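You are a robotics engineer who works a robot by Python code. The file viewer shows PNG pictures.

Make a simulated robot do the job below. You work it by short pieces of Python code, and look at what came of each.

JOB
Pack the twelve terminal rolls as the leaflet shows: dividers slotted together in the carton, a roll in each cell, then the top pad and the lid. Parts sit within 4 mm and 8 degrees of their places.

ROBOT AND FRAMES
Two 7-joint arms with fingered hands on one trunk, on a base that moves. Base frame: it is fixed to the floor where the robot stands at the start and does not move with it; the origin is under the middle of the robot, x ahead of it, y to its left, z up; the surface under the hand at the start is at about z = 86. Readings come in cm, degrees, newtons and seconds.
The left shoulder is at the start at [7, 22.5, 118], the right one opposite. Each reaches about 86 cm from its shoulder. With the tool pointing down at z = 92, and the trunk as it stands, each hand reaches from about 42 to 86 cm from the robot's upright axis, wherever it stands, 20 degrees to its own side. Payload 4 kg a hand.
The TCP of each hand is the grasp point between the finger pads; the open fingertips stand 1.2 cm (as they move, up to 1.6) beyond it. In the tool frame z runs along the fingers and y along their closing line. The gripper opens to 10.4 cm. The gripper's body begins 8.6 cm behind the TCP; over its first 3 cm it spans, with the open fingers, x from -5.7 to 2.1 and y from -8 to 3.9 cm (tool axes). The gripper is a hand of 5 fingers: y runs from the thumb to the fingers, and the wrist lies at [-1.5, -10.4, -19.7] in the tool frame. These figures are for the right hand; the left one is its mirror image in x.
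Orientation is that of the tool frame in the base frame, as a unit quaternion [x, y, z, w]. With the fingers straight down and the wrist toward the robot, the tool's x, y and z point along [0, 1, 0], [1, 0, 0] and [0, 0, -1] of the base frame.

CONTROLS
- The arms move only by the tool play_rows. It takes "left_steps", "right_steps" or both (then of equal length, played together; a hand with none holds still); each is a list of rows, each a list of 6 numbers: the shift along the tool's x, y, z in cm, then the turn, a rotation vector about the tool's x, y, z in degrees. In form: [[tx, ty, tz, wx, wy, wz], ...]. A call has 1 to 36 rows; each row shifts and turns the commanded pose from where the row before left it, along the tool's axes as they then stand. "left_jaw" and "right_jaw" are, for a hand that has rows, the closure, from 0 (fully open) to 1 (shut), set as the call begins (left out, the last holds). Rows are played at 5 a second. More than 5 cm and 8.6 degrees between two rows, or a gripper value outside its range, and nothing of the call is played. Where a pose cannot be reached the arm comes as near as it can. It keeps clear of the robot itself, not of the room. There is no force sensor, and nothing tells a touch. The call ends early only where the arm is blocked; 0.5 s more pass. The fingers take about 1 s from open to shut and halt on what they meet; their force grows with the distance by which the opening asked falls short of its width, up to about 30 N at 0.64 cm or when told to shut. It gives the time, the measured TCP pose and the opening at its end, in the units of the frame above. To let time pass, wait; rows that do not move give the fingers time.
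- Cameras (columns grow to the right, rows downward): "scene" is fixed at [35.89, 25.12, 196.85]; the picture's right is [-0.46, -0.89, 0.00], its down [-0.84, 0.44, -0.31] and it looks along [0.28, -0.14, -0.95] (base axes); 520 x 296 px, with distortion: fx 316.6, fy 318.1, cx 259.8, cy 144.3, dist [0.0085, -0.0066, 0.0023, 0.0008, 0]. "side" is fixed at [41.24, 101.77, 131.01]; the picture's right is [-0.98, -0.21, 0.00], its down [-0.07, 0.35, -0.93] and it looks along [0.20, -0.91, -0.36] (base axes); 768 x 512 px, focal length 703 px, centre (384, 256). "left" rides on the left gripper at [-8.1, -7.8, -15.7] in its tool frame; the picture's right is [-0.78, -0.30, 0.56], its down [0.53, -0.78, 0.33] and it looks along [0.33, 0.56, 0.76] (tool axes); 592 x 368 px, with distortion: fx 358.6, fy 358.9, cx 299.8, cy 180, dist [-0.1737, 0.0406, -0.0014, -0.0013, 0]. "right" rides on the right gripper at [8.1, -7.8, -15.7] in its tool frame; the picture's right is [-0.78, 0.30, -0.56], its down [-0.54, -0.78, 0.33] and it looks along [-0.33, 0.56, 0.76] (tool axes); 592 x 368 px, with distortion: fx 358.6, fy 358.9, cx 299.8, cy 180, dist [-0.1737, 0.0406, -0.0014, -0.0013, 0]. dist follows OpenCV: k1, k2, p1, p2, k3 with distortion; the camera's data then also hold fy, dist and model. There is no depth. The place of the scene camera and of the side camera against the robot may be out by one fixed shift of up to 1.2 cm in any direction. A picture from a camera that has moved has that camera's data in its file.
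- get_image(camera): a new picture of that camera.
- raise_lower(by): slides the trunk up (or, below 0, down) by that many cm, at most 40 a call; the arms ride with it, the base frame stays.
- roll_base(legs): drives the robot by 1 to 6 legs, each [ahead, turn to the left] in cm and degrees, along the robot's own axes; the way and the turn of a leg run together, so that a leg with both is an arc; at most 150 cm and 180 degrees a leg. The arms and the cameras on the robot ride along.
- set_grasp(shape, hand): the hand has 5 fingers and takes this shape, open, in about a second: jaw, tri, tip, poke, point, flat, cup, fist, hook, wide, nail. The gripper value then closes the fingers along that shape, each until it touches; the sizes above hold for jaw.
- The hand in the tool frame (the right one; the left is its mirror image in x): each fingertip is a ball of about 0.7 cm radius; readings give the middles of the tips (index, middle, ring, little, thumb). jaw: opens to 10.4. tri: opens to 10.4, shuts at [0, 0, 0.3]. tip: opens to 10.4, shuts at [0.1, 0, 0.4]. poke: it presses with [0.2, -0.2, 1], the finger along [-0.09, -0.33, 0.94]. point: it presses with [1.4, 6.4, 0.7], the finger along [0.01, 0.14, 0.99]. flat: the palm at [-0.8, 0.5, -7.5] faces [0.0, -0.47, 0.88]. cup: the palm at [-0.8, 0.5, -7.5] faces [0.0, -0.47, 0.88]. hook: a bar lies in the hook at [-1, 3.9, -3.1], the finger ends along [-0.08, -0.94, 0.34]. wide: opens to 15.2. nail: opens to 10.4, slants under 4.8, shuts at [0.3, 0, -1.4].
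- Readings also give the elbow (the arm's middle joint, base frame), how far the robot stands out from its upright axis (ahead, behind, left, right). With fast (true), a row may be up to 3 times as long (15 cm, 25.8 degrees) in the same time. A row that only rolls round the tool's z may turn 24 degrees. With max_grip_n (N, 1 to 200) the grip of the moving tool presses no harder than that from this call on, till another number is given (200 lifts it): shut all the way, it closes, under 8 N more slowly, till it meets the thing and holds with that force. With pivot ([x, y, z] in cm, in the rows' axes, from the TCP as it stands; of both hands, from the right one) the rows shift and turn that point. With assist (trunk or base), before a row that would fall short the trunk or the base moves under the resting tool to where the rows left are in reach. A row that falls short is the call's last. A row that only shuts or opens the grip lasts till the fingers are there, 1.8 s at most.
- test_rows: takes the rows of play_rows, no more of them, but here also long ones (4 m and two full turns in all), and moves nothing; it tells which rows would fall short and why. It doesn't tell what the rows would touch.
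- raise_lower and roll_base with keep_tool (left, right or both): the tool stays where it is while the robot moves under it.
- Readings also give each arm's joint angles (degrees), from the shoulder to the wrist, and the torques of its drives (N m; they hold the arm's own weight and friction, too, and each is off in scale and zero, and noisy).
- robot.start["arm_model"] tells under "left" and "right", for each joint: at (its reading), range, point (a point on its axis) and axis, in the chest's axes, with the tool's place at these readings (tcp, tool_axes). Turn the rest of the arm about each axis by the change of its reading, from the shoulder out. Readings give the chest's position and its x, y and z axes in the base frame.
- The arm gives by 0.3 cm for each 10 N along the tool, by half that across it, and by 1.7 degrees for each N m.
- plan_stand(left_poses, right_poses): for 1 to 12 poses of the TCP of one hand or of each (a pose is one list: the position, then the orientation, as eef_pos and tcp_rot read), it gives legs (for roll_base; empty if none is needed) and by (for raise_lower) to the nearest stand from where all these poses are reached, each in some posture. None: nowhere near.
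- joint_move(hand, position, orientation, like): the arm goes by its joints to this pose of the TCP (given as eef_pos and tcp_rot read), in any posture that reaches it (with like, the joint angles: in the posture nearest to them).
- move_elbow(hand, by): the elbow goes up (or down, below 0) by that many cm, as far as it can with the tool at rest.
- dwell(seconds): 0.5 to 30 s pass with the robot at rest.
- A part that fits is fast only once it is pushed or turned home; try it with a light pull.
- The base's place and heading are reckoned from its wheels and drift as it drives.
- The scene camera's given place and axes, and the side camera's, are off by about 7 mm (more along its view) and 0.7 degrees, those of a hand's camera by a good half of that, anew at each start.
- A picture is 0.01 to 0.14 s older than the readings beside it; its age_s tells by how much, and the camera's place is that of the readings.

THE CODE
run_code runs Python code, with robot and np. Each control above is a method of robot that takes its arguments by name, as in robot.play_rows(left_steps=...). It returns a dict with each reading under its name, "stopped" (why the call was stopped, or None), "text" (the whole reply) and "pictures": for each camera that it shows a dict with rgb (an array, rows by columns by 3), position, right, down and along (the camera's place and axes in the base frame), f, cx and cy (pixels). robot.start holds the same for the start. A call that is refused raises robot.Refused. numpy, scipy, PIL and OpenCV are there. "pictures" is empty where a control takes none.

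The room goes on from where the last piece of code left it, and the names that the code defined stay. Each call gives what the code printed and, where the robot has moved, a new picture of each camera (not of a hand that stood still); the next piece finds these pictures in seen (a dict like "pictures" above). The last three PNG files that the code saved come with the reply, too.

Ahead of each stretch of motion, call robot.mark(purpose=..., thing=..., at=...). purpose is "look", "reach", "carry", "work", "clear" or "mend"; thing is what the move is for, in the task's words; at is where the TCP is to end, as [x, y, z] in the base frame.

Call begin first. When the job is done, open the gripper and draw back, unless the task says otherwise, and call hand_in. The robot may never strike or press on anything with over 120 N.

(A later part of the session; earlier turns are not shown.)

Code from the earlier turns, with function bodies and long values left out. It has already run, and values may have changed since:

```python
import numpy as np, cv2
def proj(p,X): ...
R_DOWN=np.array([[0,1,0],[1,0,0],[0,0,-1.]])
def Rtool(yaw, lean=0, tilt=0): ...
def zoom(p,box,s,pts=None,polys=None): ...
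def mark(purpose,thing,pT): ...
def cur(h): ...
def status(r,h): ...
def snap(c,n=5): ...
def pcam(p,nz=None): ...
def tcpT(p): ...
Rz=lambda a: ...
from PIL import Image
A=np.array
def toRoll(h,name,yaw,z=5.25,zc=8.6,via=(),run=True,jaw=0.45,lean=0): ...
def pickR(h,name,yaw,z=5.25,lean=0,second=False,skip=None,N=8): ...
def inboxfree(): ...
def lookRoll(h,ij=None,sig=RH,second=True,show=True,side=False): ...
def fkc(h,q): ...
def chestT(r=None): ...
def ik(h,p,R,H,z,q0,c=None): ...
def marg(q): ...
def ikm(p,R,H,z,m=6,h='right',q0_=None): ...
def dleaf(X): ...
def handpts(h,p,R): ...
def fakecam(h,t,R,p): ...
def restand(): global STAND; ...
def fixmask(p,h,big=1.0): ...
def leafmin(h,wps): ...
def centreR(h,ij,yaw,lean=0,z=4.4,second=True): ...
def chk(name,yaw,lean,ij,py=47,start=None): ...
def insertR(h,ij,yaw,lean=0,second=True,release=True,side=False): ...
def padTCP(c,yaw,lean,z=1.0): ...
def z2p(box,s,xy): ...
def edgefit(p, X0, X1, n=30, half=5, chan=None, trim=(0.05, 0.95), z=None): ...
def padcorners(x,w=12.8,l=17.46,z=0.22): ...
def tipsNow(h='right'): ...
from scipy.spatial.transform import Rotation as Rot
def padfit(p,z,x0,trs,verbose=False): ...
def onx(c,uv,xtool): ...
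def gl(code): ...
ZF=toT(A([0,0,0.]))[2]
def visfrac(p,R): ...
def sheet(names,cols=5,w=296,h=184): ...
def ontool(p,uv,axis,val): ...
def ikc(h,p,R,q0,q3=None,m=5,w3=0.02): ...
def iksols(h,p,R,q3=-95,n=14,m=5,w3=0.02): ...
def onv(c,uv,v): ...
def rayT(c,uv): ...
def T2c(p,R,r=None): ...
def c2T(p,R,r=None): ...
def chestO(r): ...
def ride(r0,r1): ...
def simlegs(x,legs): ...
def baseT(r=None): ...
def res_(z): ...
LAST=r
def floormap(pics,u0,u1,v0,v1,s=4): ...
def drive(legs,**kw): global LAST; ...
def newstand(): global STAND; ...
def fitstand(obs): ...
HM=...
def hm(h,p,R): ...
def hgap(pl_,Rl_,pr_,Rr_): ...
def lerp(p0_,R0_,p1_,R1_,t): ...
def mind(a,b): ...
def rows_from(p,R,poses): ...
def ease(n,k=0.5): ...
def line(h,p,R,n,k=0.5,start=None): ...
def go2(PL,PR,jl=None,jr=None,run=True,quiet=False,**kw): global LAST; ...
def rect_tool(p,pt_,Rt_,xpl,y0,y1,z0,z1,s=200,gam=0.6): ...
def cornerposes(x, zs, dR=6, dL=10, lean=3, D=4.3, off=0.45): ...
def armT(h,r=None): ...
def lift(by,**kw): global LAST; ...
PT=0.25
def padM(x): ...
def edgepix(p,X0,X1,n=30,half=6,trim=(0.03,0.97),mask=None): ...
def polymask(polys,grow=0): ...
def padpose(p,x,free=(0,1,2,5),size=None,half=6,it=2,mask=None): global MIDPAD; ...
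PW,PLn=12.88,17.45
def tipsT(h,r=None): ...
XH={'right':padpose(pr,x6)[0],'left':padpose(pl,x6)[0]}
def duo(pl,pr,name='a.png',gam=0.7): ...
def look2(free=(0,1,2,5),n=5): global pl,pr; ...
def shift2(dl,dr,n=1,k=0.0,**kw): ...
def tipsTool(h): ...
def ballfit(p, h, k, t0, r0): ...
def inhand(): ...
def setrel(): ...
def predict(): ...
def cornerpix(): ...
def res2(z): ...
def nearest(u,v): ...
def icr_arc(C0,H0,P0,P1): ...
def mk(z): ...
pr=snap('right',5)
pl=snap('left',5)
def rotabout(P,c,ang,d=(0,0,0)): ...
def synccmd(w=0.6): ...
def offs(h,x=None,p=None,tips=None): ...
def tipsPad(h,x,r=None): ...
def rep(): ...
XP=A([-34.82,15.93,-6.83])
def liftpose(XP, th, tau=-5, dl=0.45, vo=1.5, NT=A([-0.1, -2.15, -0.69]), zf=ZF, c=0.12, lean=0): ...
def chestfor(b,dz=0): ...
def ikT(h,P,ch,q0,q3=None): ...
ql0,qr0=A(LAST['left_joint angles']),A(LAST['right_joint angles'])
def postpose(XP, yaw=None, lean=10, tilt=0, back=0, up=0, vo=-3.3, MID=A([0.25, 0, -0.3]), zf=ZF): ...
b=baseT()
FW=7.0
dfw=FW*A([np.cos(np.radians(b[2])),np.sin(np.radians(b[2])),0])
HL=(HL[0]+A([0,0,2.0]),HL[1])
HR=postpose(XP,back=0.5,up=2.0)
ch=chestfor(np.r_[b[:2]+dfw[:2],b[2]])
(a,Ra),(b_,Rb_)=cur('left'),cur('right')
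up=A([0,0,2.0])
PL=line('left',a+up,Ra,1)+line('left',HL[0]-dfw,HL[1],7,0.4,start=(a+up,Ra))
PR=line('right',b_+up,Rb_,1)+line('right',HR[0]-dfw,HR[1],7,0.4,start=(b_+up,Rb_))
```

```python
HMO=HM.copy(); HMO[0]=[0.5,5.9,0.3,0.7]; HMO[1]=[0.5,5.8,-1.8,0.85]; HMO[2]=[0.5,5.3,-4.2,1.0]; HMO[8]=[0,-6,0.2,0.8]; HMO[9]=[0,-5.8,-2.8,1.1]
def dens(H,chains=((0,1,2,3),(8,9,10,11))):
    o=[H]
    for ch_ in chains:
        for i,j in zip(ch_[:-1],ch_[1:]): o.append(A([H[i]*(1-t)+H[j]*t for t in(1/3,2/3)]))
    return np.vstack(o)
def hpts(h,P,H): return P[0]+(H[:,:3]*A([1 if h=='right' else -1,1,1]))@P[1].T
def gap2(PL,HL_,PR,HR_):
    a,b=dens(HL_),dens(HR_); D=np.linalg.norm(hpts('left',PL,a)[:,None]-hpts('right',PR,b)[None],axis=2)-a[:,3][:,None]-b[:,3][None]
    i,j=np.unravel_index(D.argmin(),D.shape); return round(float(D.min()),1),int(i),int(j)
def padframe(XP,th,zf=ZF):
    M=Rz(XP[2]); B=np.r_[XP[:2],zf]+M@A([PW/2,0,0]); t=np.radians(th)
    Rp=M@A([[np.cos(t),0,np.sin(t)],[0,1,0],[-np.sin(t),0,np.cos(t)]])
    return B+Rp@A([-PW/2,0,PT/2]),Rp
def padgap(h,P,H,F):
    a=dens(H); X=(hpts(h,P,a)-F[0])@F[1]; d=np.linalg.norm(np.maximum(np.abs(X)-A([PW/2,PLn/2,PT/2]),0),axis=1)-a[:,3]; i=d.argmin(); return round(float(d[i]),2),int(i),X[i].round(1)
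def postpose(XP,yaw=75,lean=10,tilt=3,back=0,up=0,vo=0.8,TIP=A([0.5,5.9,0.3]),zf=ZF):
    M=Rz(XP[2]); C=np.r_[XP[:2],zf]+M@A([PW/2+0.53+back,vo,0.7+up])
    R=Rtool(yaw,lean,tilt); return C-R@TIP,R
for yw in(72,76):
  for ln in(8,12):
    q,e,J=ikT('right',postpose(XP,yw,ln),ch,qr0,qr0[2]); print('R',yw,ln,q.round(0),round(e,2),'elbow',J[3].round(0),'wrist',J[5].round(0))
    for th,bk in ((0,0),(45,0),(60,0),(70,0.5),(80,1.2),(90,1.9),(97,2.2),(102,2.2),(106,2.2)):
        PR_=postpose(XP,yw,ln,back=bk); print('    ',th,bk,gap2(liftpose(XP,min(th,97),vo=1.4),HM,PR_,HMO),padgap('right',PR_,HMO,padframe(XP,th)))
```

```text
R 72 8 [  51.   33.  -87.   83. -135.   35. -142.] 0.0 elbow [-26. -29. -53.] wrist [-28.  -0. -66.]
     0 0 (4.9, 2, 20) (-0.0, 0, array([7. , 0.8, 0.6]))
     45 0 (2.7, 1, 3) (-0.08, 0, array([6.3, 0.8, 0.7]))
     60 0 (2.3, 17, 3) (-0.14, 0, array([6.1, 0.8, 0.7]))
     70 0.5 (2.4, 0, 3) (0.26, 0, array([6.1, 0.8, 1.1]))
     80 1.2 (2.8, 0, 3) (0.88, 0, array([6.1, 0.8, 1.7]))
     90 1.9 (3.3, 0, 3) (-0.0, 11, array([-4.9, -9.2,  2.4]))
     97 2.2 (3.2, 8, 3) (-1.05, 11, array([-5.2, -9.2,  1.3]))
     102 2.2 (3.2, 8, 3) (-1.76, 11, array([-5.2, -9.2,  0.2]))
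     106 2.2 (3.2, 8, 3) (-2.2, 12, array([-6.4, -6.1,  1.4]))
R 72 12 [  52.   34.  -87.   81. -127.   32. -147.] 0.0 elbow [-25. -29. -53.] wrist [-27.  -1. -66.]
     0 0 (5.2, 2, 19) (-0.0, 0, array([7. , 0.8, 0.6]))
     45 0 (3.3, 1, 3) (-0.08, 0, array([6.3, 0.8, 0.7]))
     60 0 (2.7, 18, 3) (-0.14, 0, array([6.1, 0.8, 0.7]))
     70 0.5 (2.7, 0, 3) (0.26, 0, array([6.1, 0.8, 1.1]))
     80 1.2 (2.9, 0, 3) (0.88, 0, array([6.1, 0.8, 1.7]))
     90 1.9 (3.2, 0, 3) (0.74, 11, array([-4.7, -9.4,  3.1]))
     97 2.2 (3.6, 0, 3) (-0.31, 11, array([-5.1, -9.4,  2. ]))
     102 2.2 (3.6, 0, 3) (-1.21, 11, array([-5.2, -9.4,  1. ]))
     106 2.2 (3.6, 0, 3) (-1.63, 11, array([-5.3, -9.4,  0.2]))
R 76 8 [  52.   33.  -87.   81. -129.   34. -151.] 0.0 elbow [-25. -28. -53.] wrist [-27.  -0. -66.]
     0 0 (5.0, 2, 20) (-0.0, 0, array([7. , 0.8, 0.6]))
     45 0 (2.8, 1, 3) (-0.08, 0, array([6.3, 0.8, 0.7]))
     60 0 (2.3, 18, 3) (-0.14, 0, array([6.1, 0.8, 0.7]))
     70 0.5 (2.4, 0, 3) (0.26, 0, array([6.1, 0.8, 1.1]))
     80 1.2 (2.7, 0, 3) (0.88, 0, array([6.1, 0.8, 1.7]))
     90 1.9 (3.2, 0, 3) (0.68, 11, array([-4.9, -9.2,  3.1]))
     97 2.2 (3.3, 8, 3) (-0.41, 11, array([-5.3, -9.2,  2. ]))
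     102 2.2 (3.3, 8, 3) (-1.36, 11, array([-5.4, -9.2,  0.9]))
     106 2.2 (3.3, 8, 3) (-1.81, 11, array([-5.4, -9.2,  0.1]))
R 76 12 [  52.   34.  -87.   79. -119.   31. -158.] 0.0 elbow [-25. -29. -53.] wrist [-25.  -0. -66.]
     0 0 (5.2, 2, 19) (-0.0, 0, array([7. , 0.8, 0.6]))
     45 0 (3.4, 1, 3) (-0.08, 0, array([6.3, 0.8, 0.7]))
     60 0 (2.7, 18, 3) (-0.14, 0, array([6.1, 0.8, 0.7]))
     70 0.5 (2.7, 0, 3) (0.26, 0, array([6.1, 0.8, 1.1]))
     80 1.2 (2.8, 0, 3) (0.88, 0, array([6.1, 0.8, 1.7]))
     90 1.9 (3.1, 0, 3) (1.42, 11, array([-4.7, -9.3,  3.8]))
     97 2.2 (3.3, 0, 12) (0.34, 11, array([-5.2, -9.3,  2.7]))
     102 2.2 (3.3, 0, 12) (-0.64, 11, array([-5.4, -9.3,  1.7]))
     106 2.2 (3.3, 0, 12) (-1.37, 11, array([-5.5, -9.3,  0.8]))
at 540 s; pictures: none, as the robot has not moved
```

```python
HL=liftpose(XP,0,-5,dl=-0.6,vo=1.4); HL=(HL[0]+A([0,0,2.0]),HL[1])
HR=postpose(XP,76,12,3,back=0.5,up=2.0)
(a,Ra),(b_,Rb_)=cur('left'),cur('right')
mark('mend','top pad',HL[0])
shift2([0,0,2.2],[0,0,2.2],n=1,quiet=True)
PL=line('left',HL[0]-dfw,HL[1],7,0.4); PR=line('right',HR[0]-dfw,HR[1],7,0.4)
print(mind(PL,PR))
r=go2(PL,PR,jl=0.6,jr=0.0)
if isinstance(r,dict) and not r['stopped']:
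    drive([[FW,0]])
    for h in('left','right'): status(LAST,h); print(LAST[h+'_fingertips'])
```

```text
[1.5, 2.7, 4.6, 6.9, 7.4, 7.1, 6.9]
left t 542.6 at [-44.68  13.19 -85.48] rot [-0.18 -4.93 -7.15] err [-0.18  0.03 -0.03] [-0.17  0.09 -0.34] w 4.13 elbow [-83.  20. -61.] q [31.5, 28.0, -60.5, 85.7, 44.8, -39.7, -4.9]  
right t 542.6 at [-33.37   4.94 -83.81] rot [12.16  2.99 76.4 ] err [-0.17 -0.2  -0.05] [-0.02  0.15 -0.24] w 10.31 elbow [-27. -33. -49.] q [60.6, 35.4, -97.5, 82.0, -117.7, 27.7, -151.0]  
stopped: None t 543.6 base [-74.24 -20.28  43.41] [60.5, 27.0, 44.4, 47.2]
left t 543.6 at [-39.41  18.04 -85.35] rot [-0.34 -4.97 -7.31] err [-0.04  0.08  0.1 ] [-0.33  0.09 -0.42] w 4.13 elbow [-77.  24. -60.] q [31.6, 28.0, -60.5, 85.6, 45.0, -39.7, -5.0]  
[[0.01, 2.77, -1.23], [0.91, -0.38, -4.74], [2.56, -0.61, -5.58], [3.6, -0.76, -6.23], [-0.15, -2.87, -1.47]]
right t 543.6 at [-28.23   9.88 -83.77] rot [12.15  3.   76.29] err [-0.17 -0.04 -0.01] [-0.04  0.16 -0.26] w 10.31 elbow [-21. -28. -49.] q [60.6, 35.4, -97.6, 82.0, -117.6, 27.7, -151.1]  
[[0.01, 5.78, 0.28], [-0.84, -0.39, -4.79], [-2.52, -0.69, -5.43], [-3.61, -0.8, -6.1], [-0.02, -6.08, 0.24]]
at 544 s; pictures: scene, right, left, side
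```

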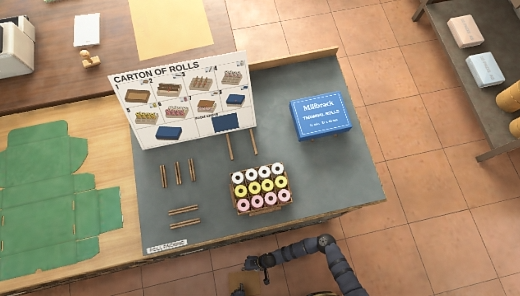

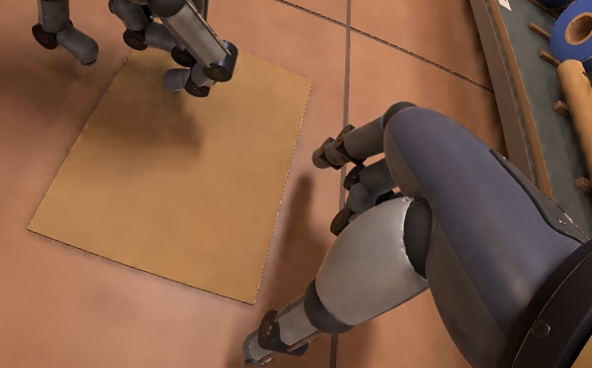

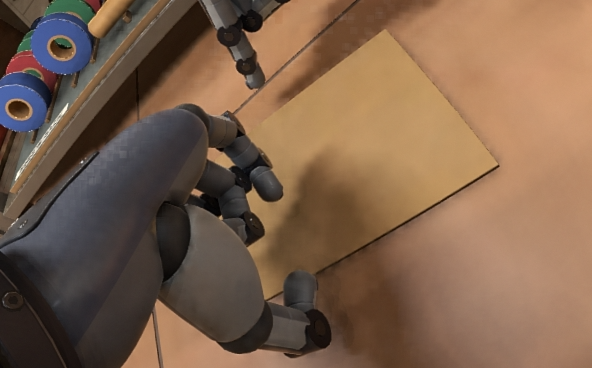

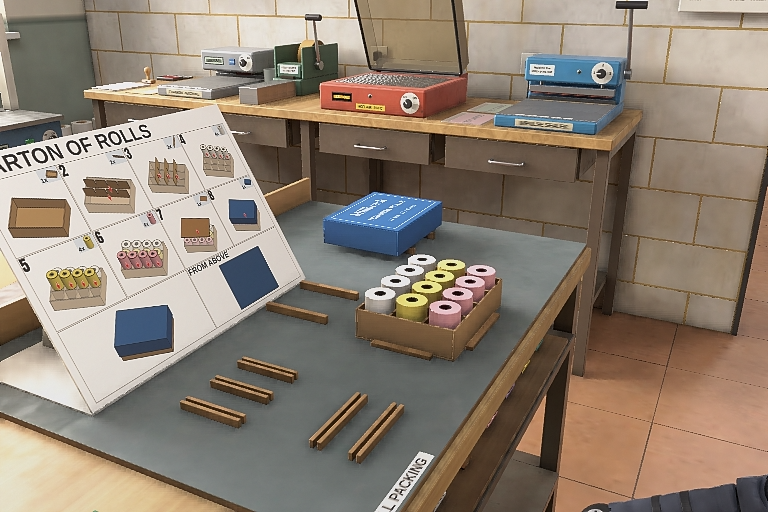

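```python
def lookp(free=(0,1,2,5),n=5,half=10,hands=('left','right')):
    global pl,pr
    pr=snap('right',n); pl=snap('left',n); ims=[]
    for h,p in(('left',pl),('right',pr)):
        if h in hands:
            x,info=padpose(p,XH[h],free=free,half=half); x,info=padpose(p,x,free=free,half=5); XH[h]=x
            print(h,x,[(i[2],i[4]) for i in info])
        im=np.asarray(zoom(p,(0,0,592,368),2)).copy(); x=XH[h]; M=padM(x); c=pcam(p)
        Cn=[x[:3]+M@A([sx*PW/2,sy*PLn/2,0]) for sx,sy in((1,1),(1,-1),(-1,-1),(-1,1))]
        for i in range(4):
            for t in np.linspace(0,1,12):
                X=Cn[i]*(1-t)+Cn[(i+1)%4]*t; dv=X-A(c['position'])
                if dv@A(c['along'])/np.linalg.norm(dv)>0.6:
                    uv=(A(proj(c,X)).ravel()[:2]+0.5)*2-0.5; cv2.circle(im,tuple(np.round(uv*16).astype(int)),24,(0,255,255),-1,cv2.LINE_AA,4)
        ims.append(im)
    Image.fromarray(np.vstack(ims).astype(np.uint8)).save('a.png')
def tipsP(h,x=None):
    x=XH[h] if x is None else x; p=pl if h=='left' else pr; pt_,Rt_=tcpT(p)
    return ((pt_+A(LAST[h+'_fingertips'])[[0,4]]@Rt_.T-x[:3])@padM(x))+A([0,0,PT])
lookp()
for h in XH: print(h,tipsP(h))
```

```text
left [-34.93  16.01 -86.71   0.     0.    -6.96] [(19, 0.006), (30, 0.01), (17, 0.003)]
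right [-34.94  15.88 -86.63   0.     0.    -6.92] [(30, 0.034), (30, 0.005), (28, 0.055), (26, 0.163)]
right [[  7.79   0.61   2.53]
 [  6.43 -11.16   3.18]]
left [[-2.11  1.6   2.83]
 [-7.76  1.47  2.58]]
at 544 s; pictures: a.png
```

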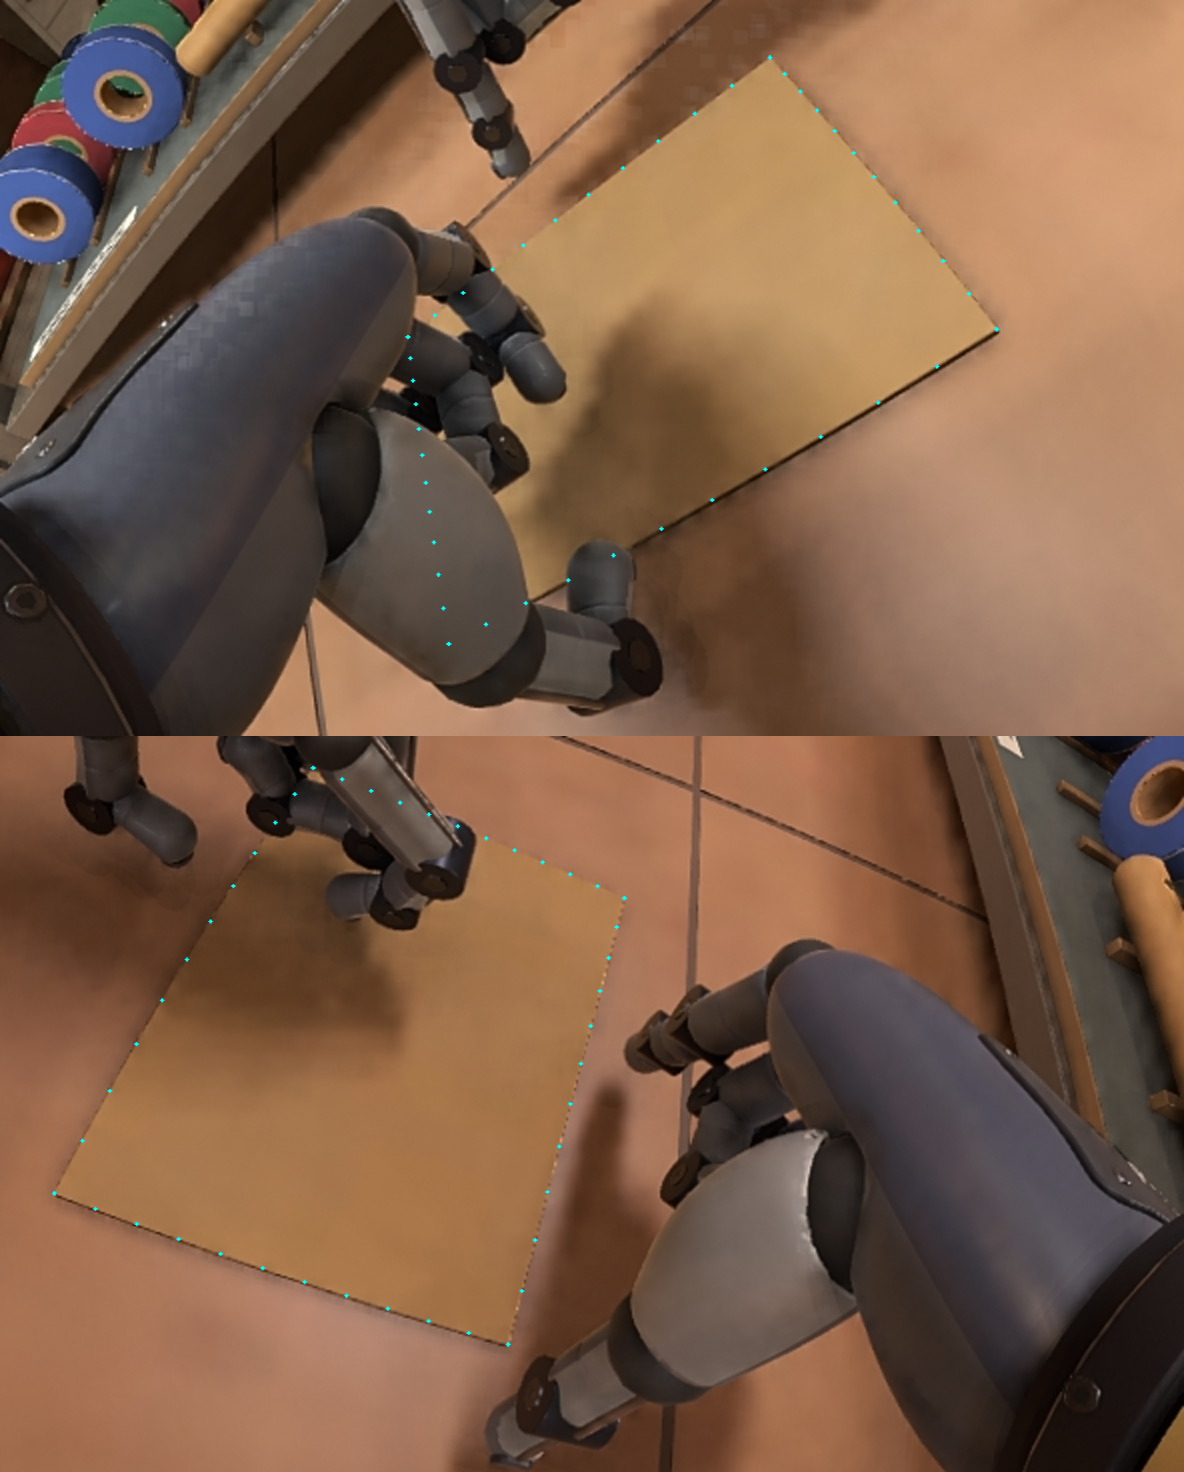

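```python
def zz(p,cx,cy,w=22,s=12,gam=0.6):
    m=np.asarray(zoom(p,(int(cx-w),int(cy-w),int(cx+w),int(cy+w)),s)).astype(float); return np.clip((m/255)**gam*290,0,255).astype(np.uint8)
pr=snap('right',12); pl=snap('left',12)
Image.fromarray(np.vstack([np.hstack([zz(pr,85,52),zz(pr,176,80),zz(pr,257,346)]),np.hstack([zz(pl,256,78),zz(pl,270,186),zz(pl,300,286)])])).save('a.png')
```

```text
at 544 s; pictures: a.png
```

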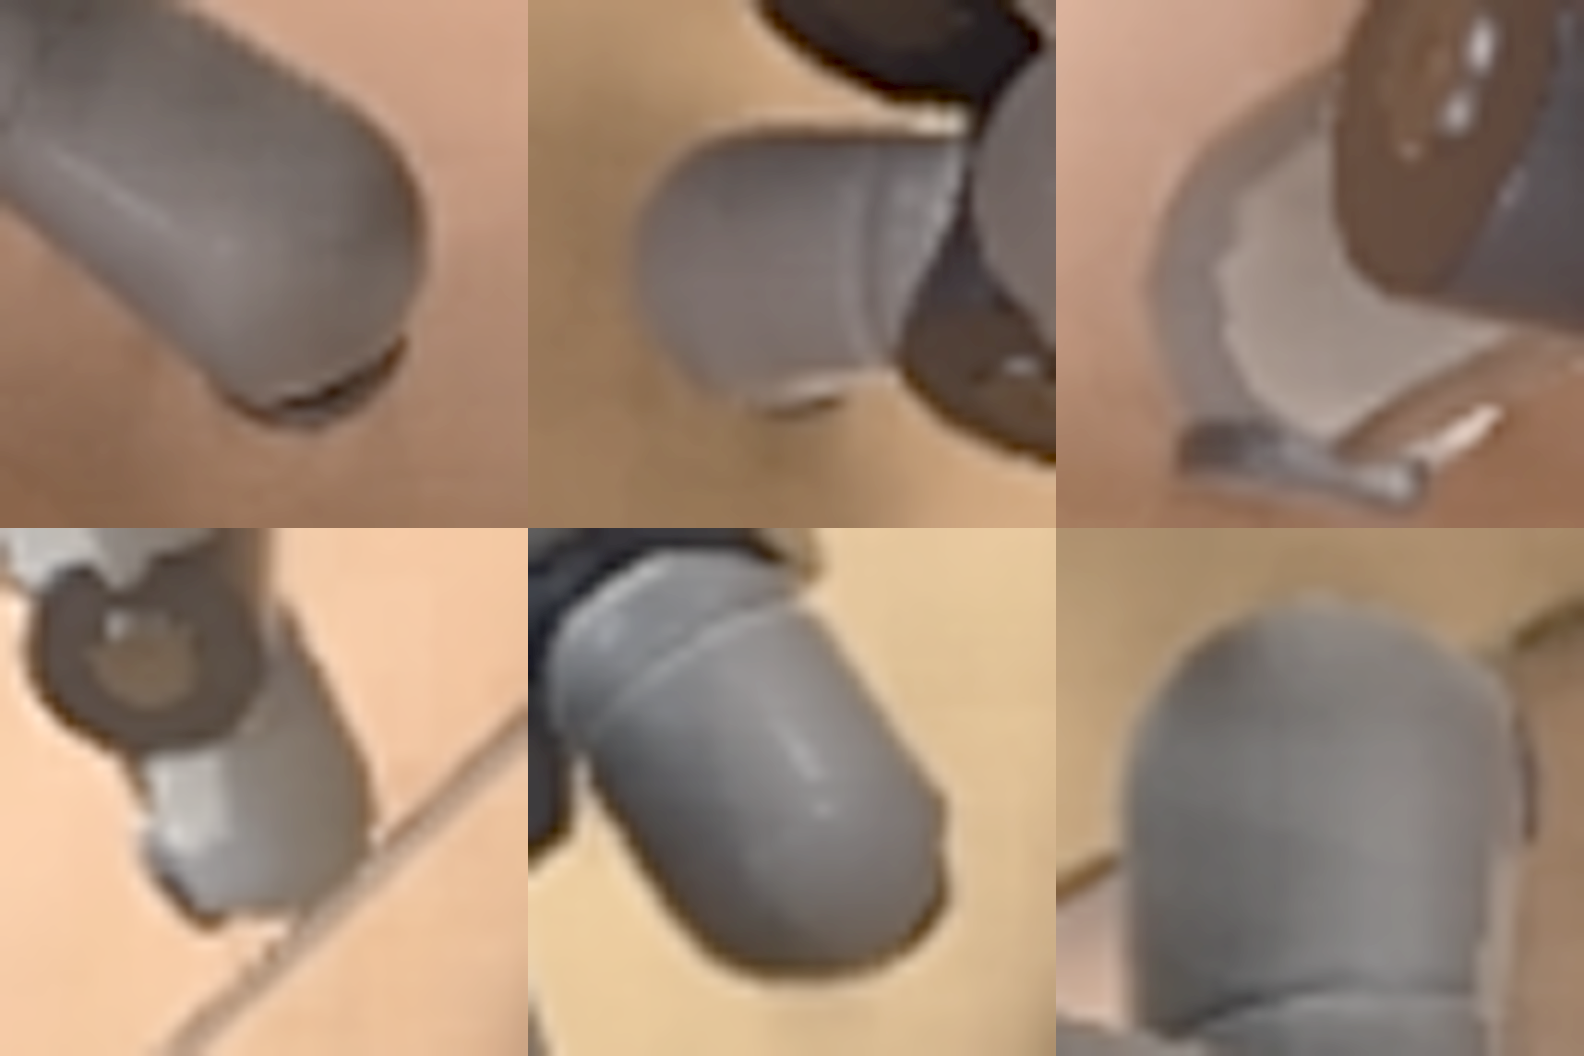

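```python
def zzp(p,X0,pts,w=20,s=18):
    c=pcam(p); uv0=A(proj(c,X0)).ravel()[:2]; cx,cy=int(uv0[0]),int(uv0[1]); im=zz(p,cx,cy,w,s).copy()
    for X,col in pts:
        uv=(A(proj(c,X)).ravel()[:2]-[cx-w,cy-w]+0.5)*s-0.5; cv2.circle(im,tuple(np.round(uv*16).astype(int)),60,col,-1,cv2.LINE_AA,4)
    return im
pt_,Rt_=tcpT(pl); tp=A(LAST['left_fingertips']); ims=[]
for p in(pr,pl):
    X0=pt_+Rt_@tp[4]; c=pcam(p); d=X0-A(c['position']); d/=np.linalg.norm(d); e1=np.cross(d,[0,0,1]); e1/=np.linalg.norm(e1); e2=np.cross(d,e1)
    pts=[(X0+0.76*(e1*np.cos(t)+e2*np.sin(t)),(255,255,255)) for t in np.linspace(0,2*np.pi,24)]
    for a_,col in((0.0,(255,0,0)),(0.35,(0,255,0)),(0.7,(0,0,255))):
        for l in(-0.4,0,0.4): pts.append((X0+Rt_@A([l,a_,0.8]),col))
    ims.append(zzp(p,X0,pts))
Image.fromarray(np.hstack(ims)).save('a.png')
```

```text
at 544 s; pictures: a.png
```

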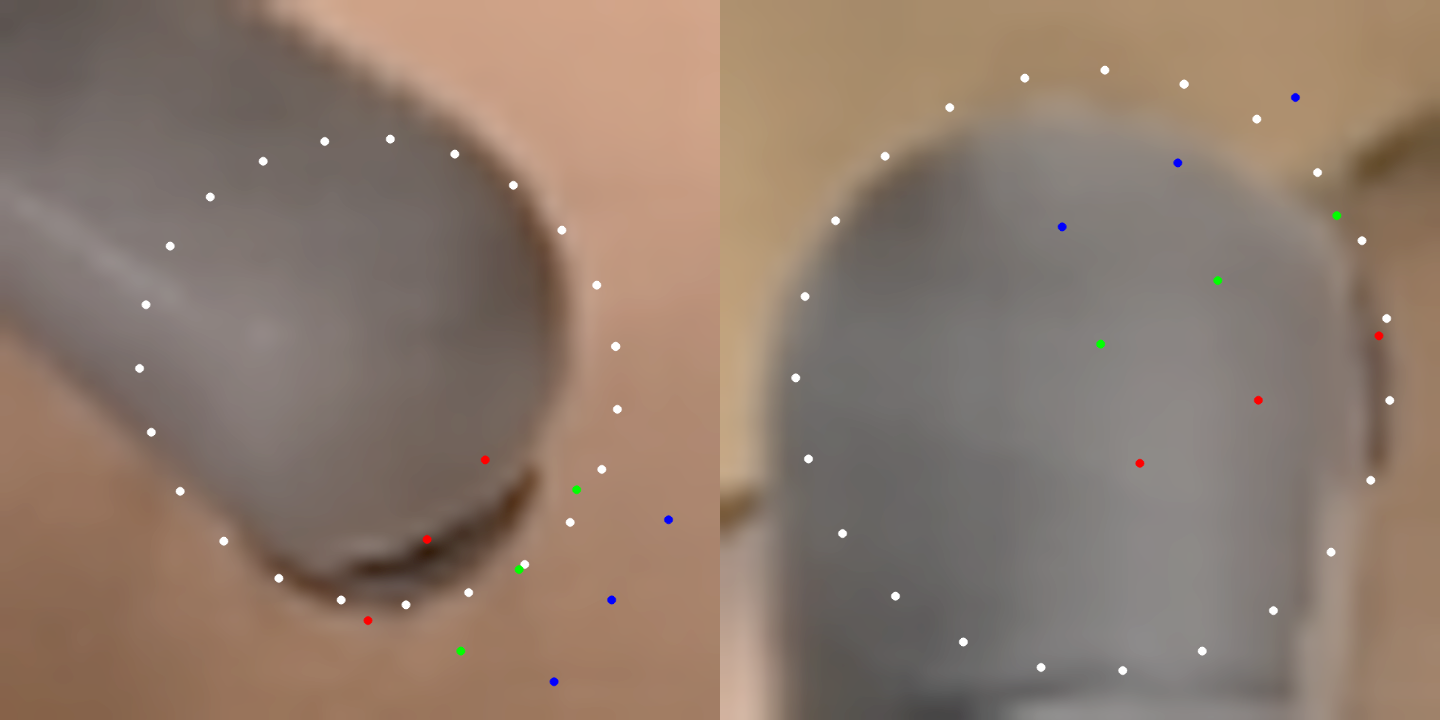

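```python
XP=A([-34.935,15.96,-6.94])
THC=A([-0.13,-2.87,-1.48])
def liftpose(XP,th,tau=-5,dl=0.45,vo=1.2,psi=25,zf=ZF,c=0.07,dz=0.0):
    M=Rz(XP[2]); B=np.r_[XP[:2],zf]+M@A([PW/2,vo,0]); t=np.radians(th)
    C=B+M@A([-(PW-dl)*np.cos(t)+c*np.sin(t),0,(PW-dl)*np.sin(t)+c*np.cos(t)+dz])
    R=Rtool(XP[2]+psi,0,tau)
    return C-R@(THC+A([-0.45,0.35,0.8])),R
TIPR=A([0.05,5.8,0.28])
def post(XP,back=0,up=0,dv=0,lean=12): return postpose(XP,76,lean,3,back=back,up=up,vo=0.7+dv,TIP=TIPR)
P0=liftpose(XP,0,dl=-0.4); print('thumb centre z',(P0[0]+P0[1]@THC)[2],'index',(P0[0]+P0[1]@A([0,2.77,-1.3]))[2])
for th,bk in ((0,0),(20,0),(45,0),(60,0),(70,0.5),(80,1.2),(90,1.9),(97,2.4)):
    PR_=post(XP,back=bk); q,e,J=ikT('left',liftpose(XP,th),chestT(),A(LAST['left_joint angles']),-60)
    print(th,bk,gap2(liftpose(XP,th),HM,PR_,HMO),q.round(0),round(e,2))
LL=liftpose(XP,0,dl=-0.4,dz=-0.16); LH=(LL[0]+A([0,0,0.9]),LL[1]); LP=liftpose(XP,0,dl=0.55,dz=-0.12)
RR=post(XP,back=0.1,up=-0.3); RH=(RR[0]+A([0,0,1.2]),RR[1])
PL=line('left',*LH,4,0.4)+line('left',*LL,2,0,start=LH)+[LL]+line('left',*LP,3,0,start=LL)
PR=line('right',*RH,3,0.4)+line('right',*RR,2,0,start=RH)+[RR]*5
go2(PL,PR,run=False)
```

```text
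thumb centre z -86.11529236076525 index -85.80304901732498
0 0 (5.9, 2, 19) [ 28.  23. -60.  85.  12. -45.  36.] 0.0
20 0 (4.9, 15, 15) [ 31.  24. -60.  91.  15. -52.  36.] 0.0
45 0 (3.5, 15, 15) [ 36.  22. -60.  92.  18. -58.  36.] 0.0
60 0 (3.2, 15, 15) [ 40.  18. -60.  90.  20. -60.  35.] 0.0
70 0.5 (3.5, 15, 15) [ 42.  15. -60.  87.  20. -61.  35.] 0.0
80 1.2 (3.7, 15, 15) [ 44.  12. -60.  82.  21. -61.  34.] 0.0
90 1.9 (3.8, 15, 15) [ 46.   9. -60.  77.  21. -59.  33.] 0.0
97 2.4 (3.5, 8, 3) [ 47.   6. -60.  73.  21. -58.  32.] 0.0
10 rows; gap 6.4 every row is in reach
left fingertips at the last pose, as now bent (base frame): [[28.6, 41.3, 1.0], [25.1, 42.2, 4.1], [24.7, 43.8, 4.9], [24.6, 44.9, 5.6], [22.9, 41.2, 0.7]]
right fingertips at the last pose, as now bent (base frame): [[34.9, 34.8, 0.4], [33.5, 28.7, 5.5], [34.9, 27.6, 5.8], [35.9, 26.9, 6.2], [28.9, 24.7, 1.1]]
at 544 s; pictures: scene, side
```

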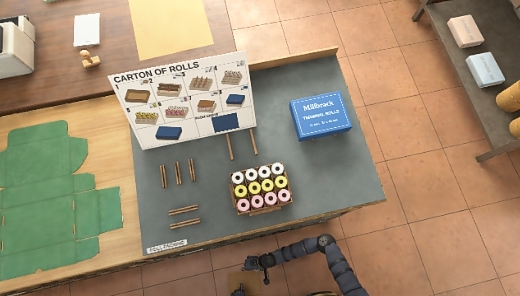

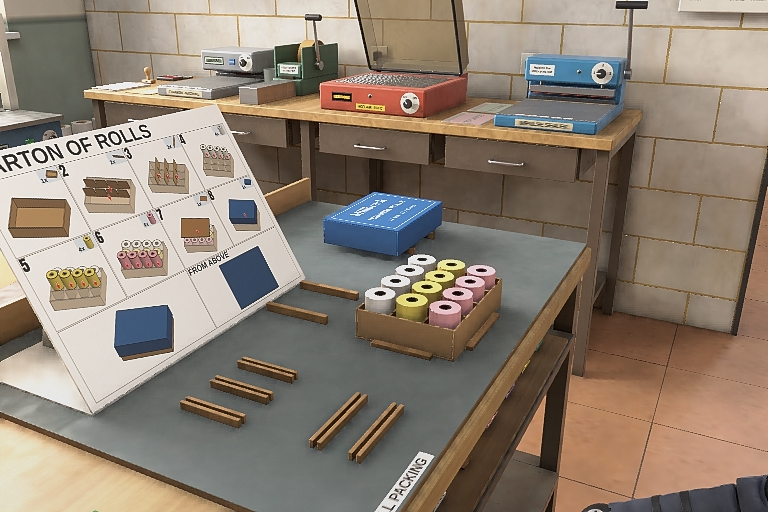

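```python
LP=liftpose(XP,0,dl=0.45,dz=-0.12)
PL=line('left',*LH,4,0.4)+line('left',*LL,2,0,start=LH)+[LL]+line('left',*LP,3,0,start=LL)
mark('mend','top pad',LP[0])
r=go2(PL,PR)
lookp()
for h in XH: print(h,tipsP(h),A(LAST[h+'_fingertips'])[[0,4]].ravel(),LAST[h+'_joint torques'])
```

```text
left t 545.9 at [-38.69  19.41 -87.43] rot [-0.26 -4.45 17.61] err [-0.21  0.19  0.03] [-0.42  0.44 -0.47] w 4.17 elbow [-77.  18. -65.] q [21.2, 19.0, -48.9, 85.1, 13.1, -47.0, 23.6]  
right t 545.9 at [-29.19  10.14 -85.98] rot [12.18  2.54 76.21] err [-0.13 -0.01  0.01] [ 0.42  0.06 -0.43] w 10.38 elbow [-22. -28. -51.] q [57.8, 33.6, -97.4, 79.6, -121.2, 25.9, -149.1]  
left [-34.91  15.91 -86.69   0.     0.    -7.6 ] [(30, 0.055), (30, 0.009), (16, 0.005)]
right [-34.71  15.93 -86.6    0.     0.    -7.33] [(24, 0.049), (28, 0.004), (28, 0.047), (21, 0.105)]
right [[  6.78   0.77   0.44]
 [  5.6  -11.     1.05]] [ 0.04  5.86  0.2  -0.1  -5.98  0.11] [11.65, 1.63, 4.77, 3.12, -0.04, -0.41, -0.08]
left [[-1.89  4.07  0.92]
 [-7.17  1.64  0.83]] [ 0.01  2.77 -1.23  0.04 -3.03 -1.59] [10.46, -2.05, 2.19, 4.67, -0.03, 0.77, 0.09]
at 546 s; pictures: scene, right, left, side, a.png
```

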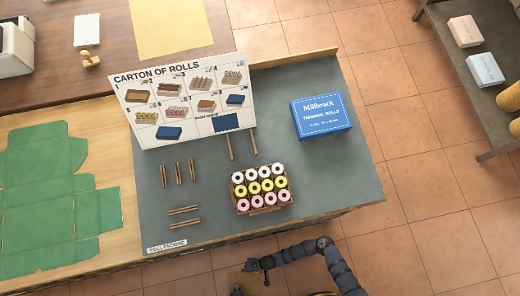

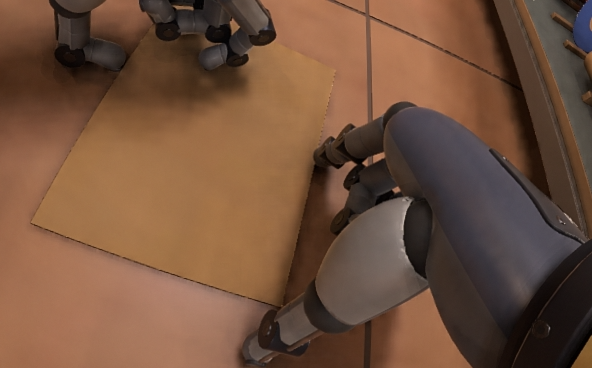

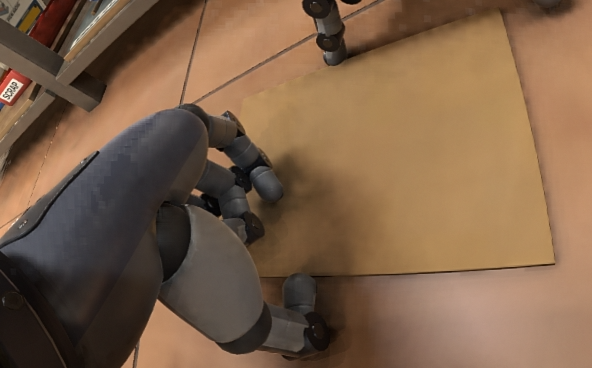

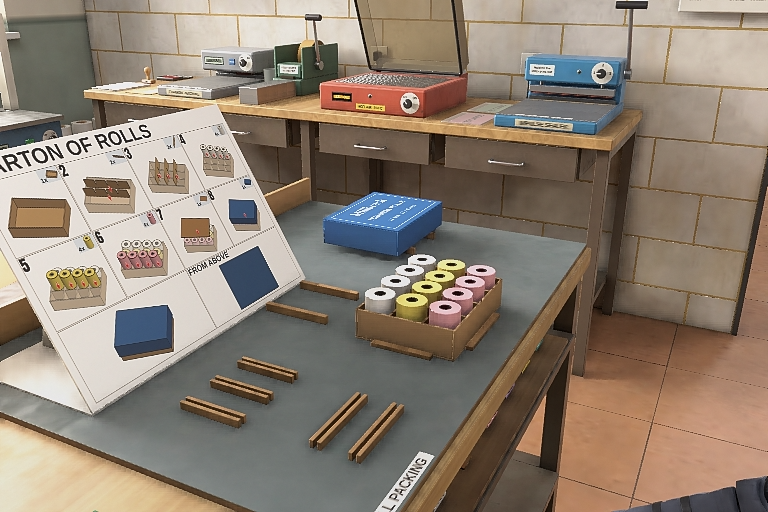

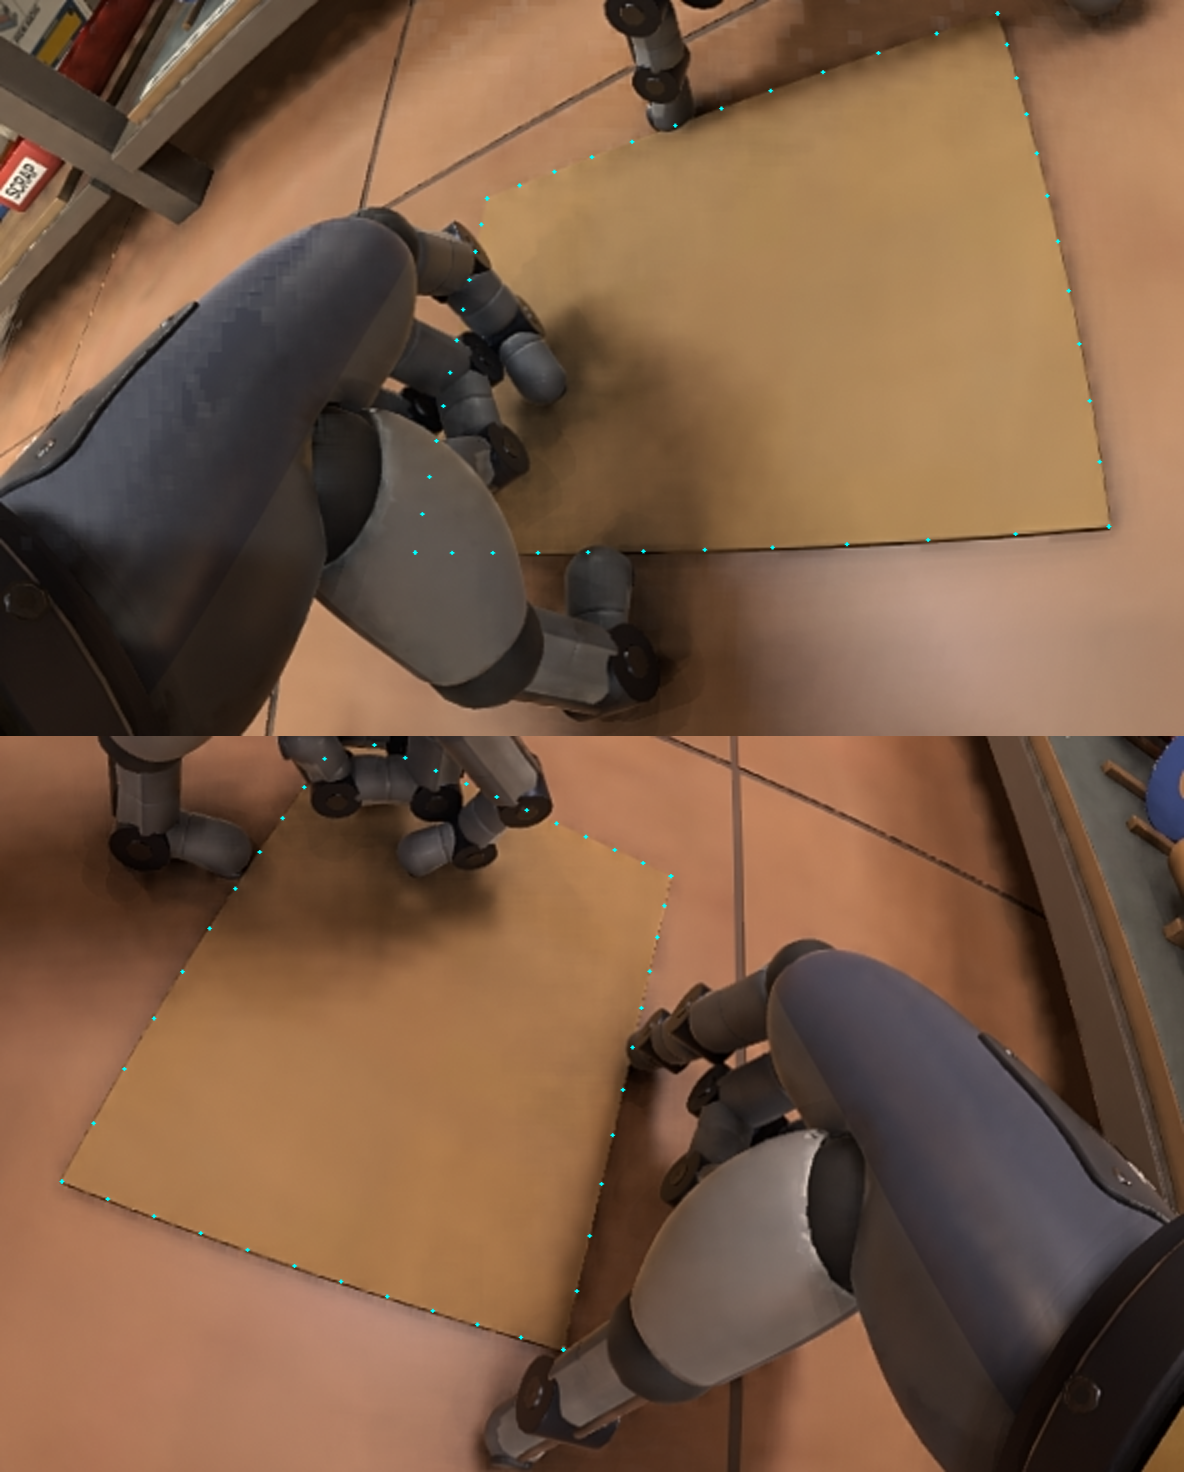

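```python
def tipX(h,i,p=None):
    pt_,Rt_=tcpT(p or (pl if h=='left' else pr)); return pt_+Rt_@A(LAST[h+'_fingertips'])[i]
def circ(p,X0,r):
    c=pcam(p); d=X0-A(c['position']); d/=np.linalg.norm(d); e1=np.cross(d,[0,0,1]); e1/=np.linalg.norm(e1); e2=np.cross(d,e1)
    return [(X0+r*(e1*np.cos(t)+e2*np.sin(t)),(255,255,255)) for t in np.linspace(0,2*np.pi,12)]
def contacts(w=30,s=10):
    rows=[]
    for X0,r_ in((tipX('left',4),0.76),(tipX('right',0),0.68)):
        rows.append(np.hstack([zzp(p,X0,circ(p,X0,r_),w,s) for p in(pl,pr)]))
    Image.fromarray(np.vstack(rows)).save('a.png')
contacts()
```

```text
at 546 s; pictures: a.png
```

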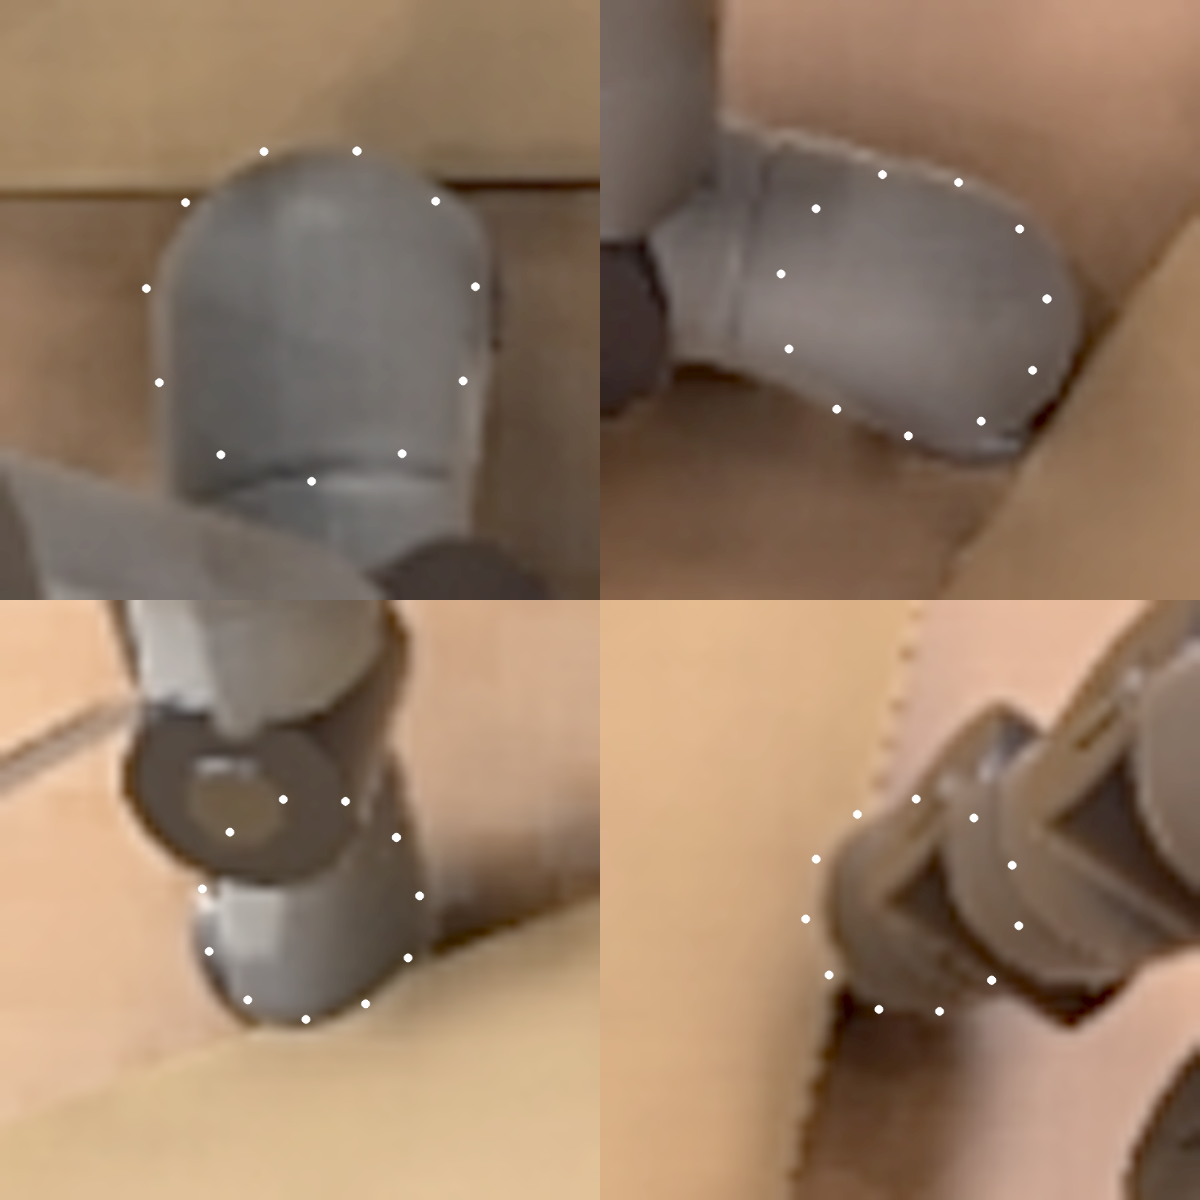

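```python
PRc=cur('right')
ths=[2,5,10,15,18]
PL=[liftpose(XP,t,dl=0.45) for t in ths]
mark('mend','top pad',PL[-1][0])
r=go2(PL,[PRc]*len(PL))
def setXH(th):
    F=padframe(XP,th)
    for h in XH: XH[h]=np.r_[F[0]+F[1][:,2]*PT/2,Rot.from_matrix(F[1]).as_euler('xyz',degrees=True)]
setXH(18.5)
try: lookp(free=(0,1,2,4,5))
except Exception as e: print(e)
for h in XH: print(h,tipsP(h),A(LAST[h+'_fingertips'])[[0,4]].ravel(),LAST[h+'_joint torques'])
contacts()
```

```text
left t 547.4 at [-38.    19.26 -83.57] rot [-0.26 -4.46 17.53] err [-0.16  0.12 -0.07] [-0.41  0.44 -0.55] w 4.17 elbow [-77.  19. -64.] q [22.8, 19.7, -48.0, 90.9, 14.6, -53.4, 23.7]  
right t 547.4 at [-29.15   9.97 -85.98] rot [11.99  2.75 76.  ] err [-0.08 -0.19  0.01] [ 0.17 -0.07 -0.62] w 9.75 elbow [-22. -28. -51.] q [57.8, 33.6, -97.3, 79.6, -121.5, 26.0, -148.7]  
left [-33.96  15.81 -85.64   0.    17.06  -7.37] [(27, 0.237), (30, 0.041), (18, 0.031)]
right [-34.17  15.67 -84.41   0.    19.41  -6.55] [(23, 0.061), (27, 0.015), (20, 0.02), (15, 0.113)]
right [[  6.7    0.81   0.58]
 [  5.14 -10.99   0.57]] [-0.01  5.93  0.12 -0.1  -5.98  0.11] [11.15, 0.11, 4.61, 4.08, 0.15, -0.57, -0.1]
left [[-3.13  4.13  3.  ]
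 [-7.77  1.59  1.36]] [ 0.01  2.77 -1.23 -0.23 -2.76 -1.46] [10.75, -2.11, 2.73, 4.83, -0.03, 0.98, 0.18]
Traceback (most recent call last):
  File "code293", line 9, in contacts
    rows.append(np.hstack([zzp(p,X0,circ(p,X0,r_),w,s) for p in(pl,pr)]))
                           ~~~^^^^^^^^^^^^^^^^^^^^^^^^
  File "code290", line 2, in zzp
    c=pcam(p); uv0=A(proj(c,X0)).ravel()[:2]; cx,cy=int(uv0[0]),int(uv0[1]); im=zz(p,cx,cy,w,s).copy()
                                                                                ~~^^^^^^^^^^^^^
  File "code289", line 2, in zz
    m=np.asarray(zoom(p,(int(cx-w),int(cy-w),int(cx+w),int(cy+w)),s)).astype(float); return np.clip((m/255)**gam*290,0,255).astype(np.uint8)
                 ~~~~^^^^^^^^^^^^^^^^^^^^^^^^^^^^^^^^^^^^^^^^^^^^^^^
  File "code9", line 10, in zoom
    x0,y0,x1,y1=box; im=cv2.resize(p['rgb'][y0:y1,x0:x1],None,fx=s,fy=s,interpolation=cv2.INTER_CUBIC)
                        ~~~~~~~~~~^^^^^^^^^^^^^^^^^^^^^^^^^^^^^^^^^^^^^^^^^^^^^^^^^^^^^^^^^^^^^^^^^^^^
cv2.error: OpenCV(4.12.0) /io/opencv/modules/imgproc/src/resize.cpp:4208: error: (-215:Assertion failed) !ssize.empty() in function 'resize'
at 547 s; pictures: scene, left, side, a.png
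```

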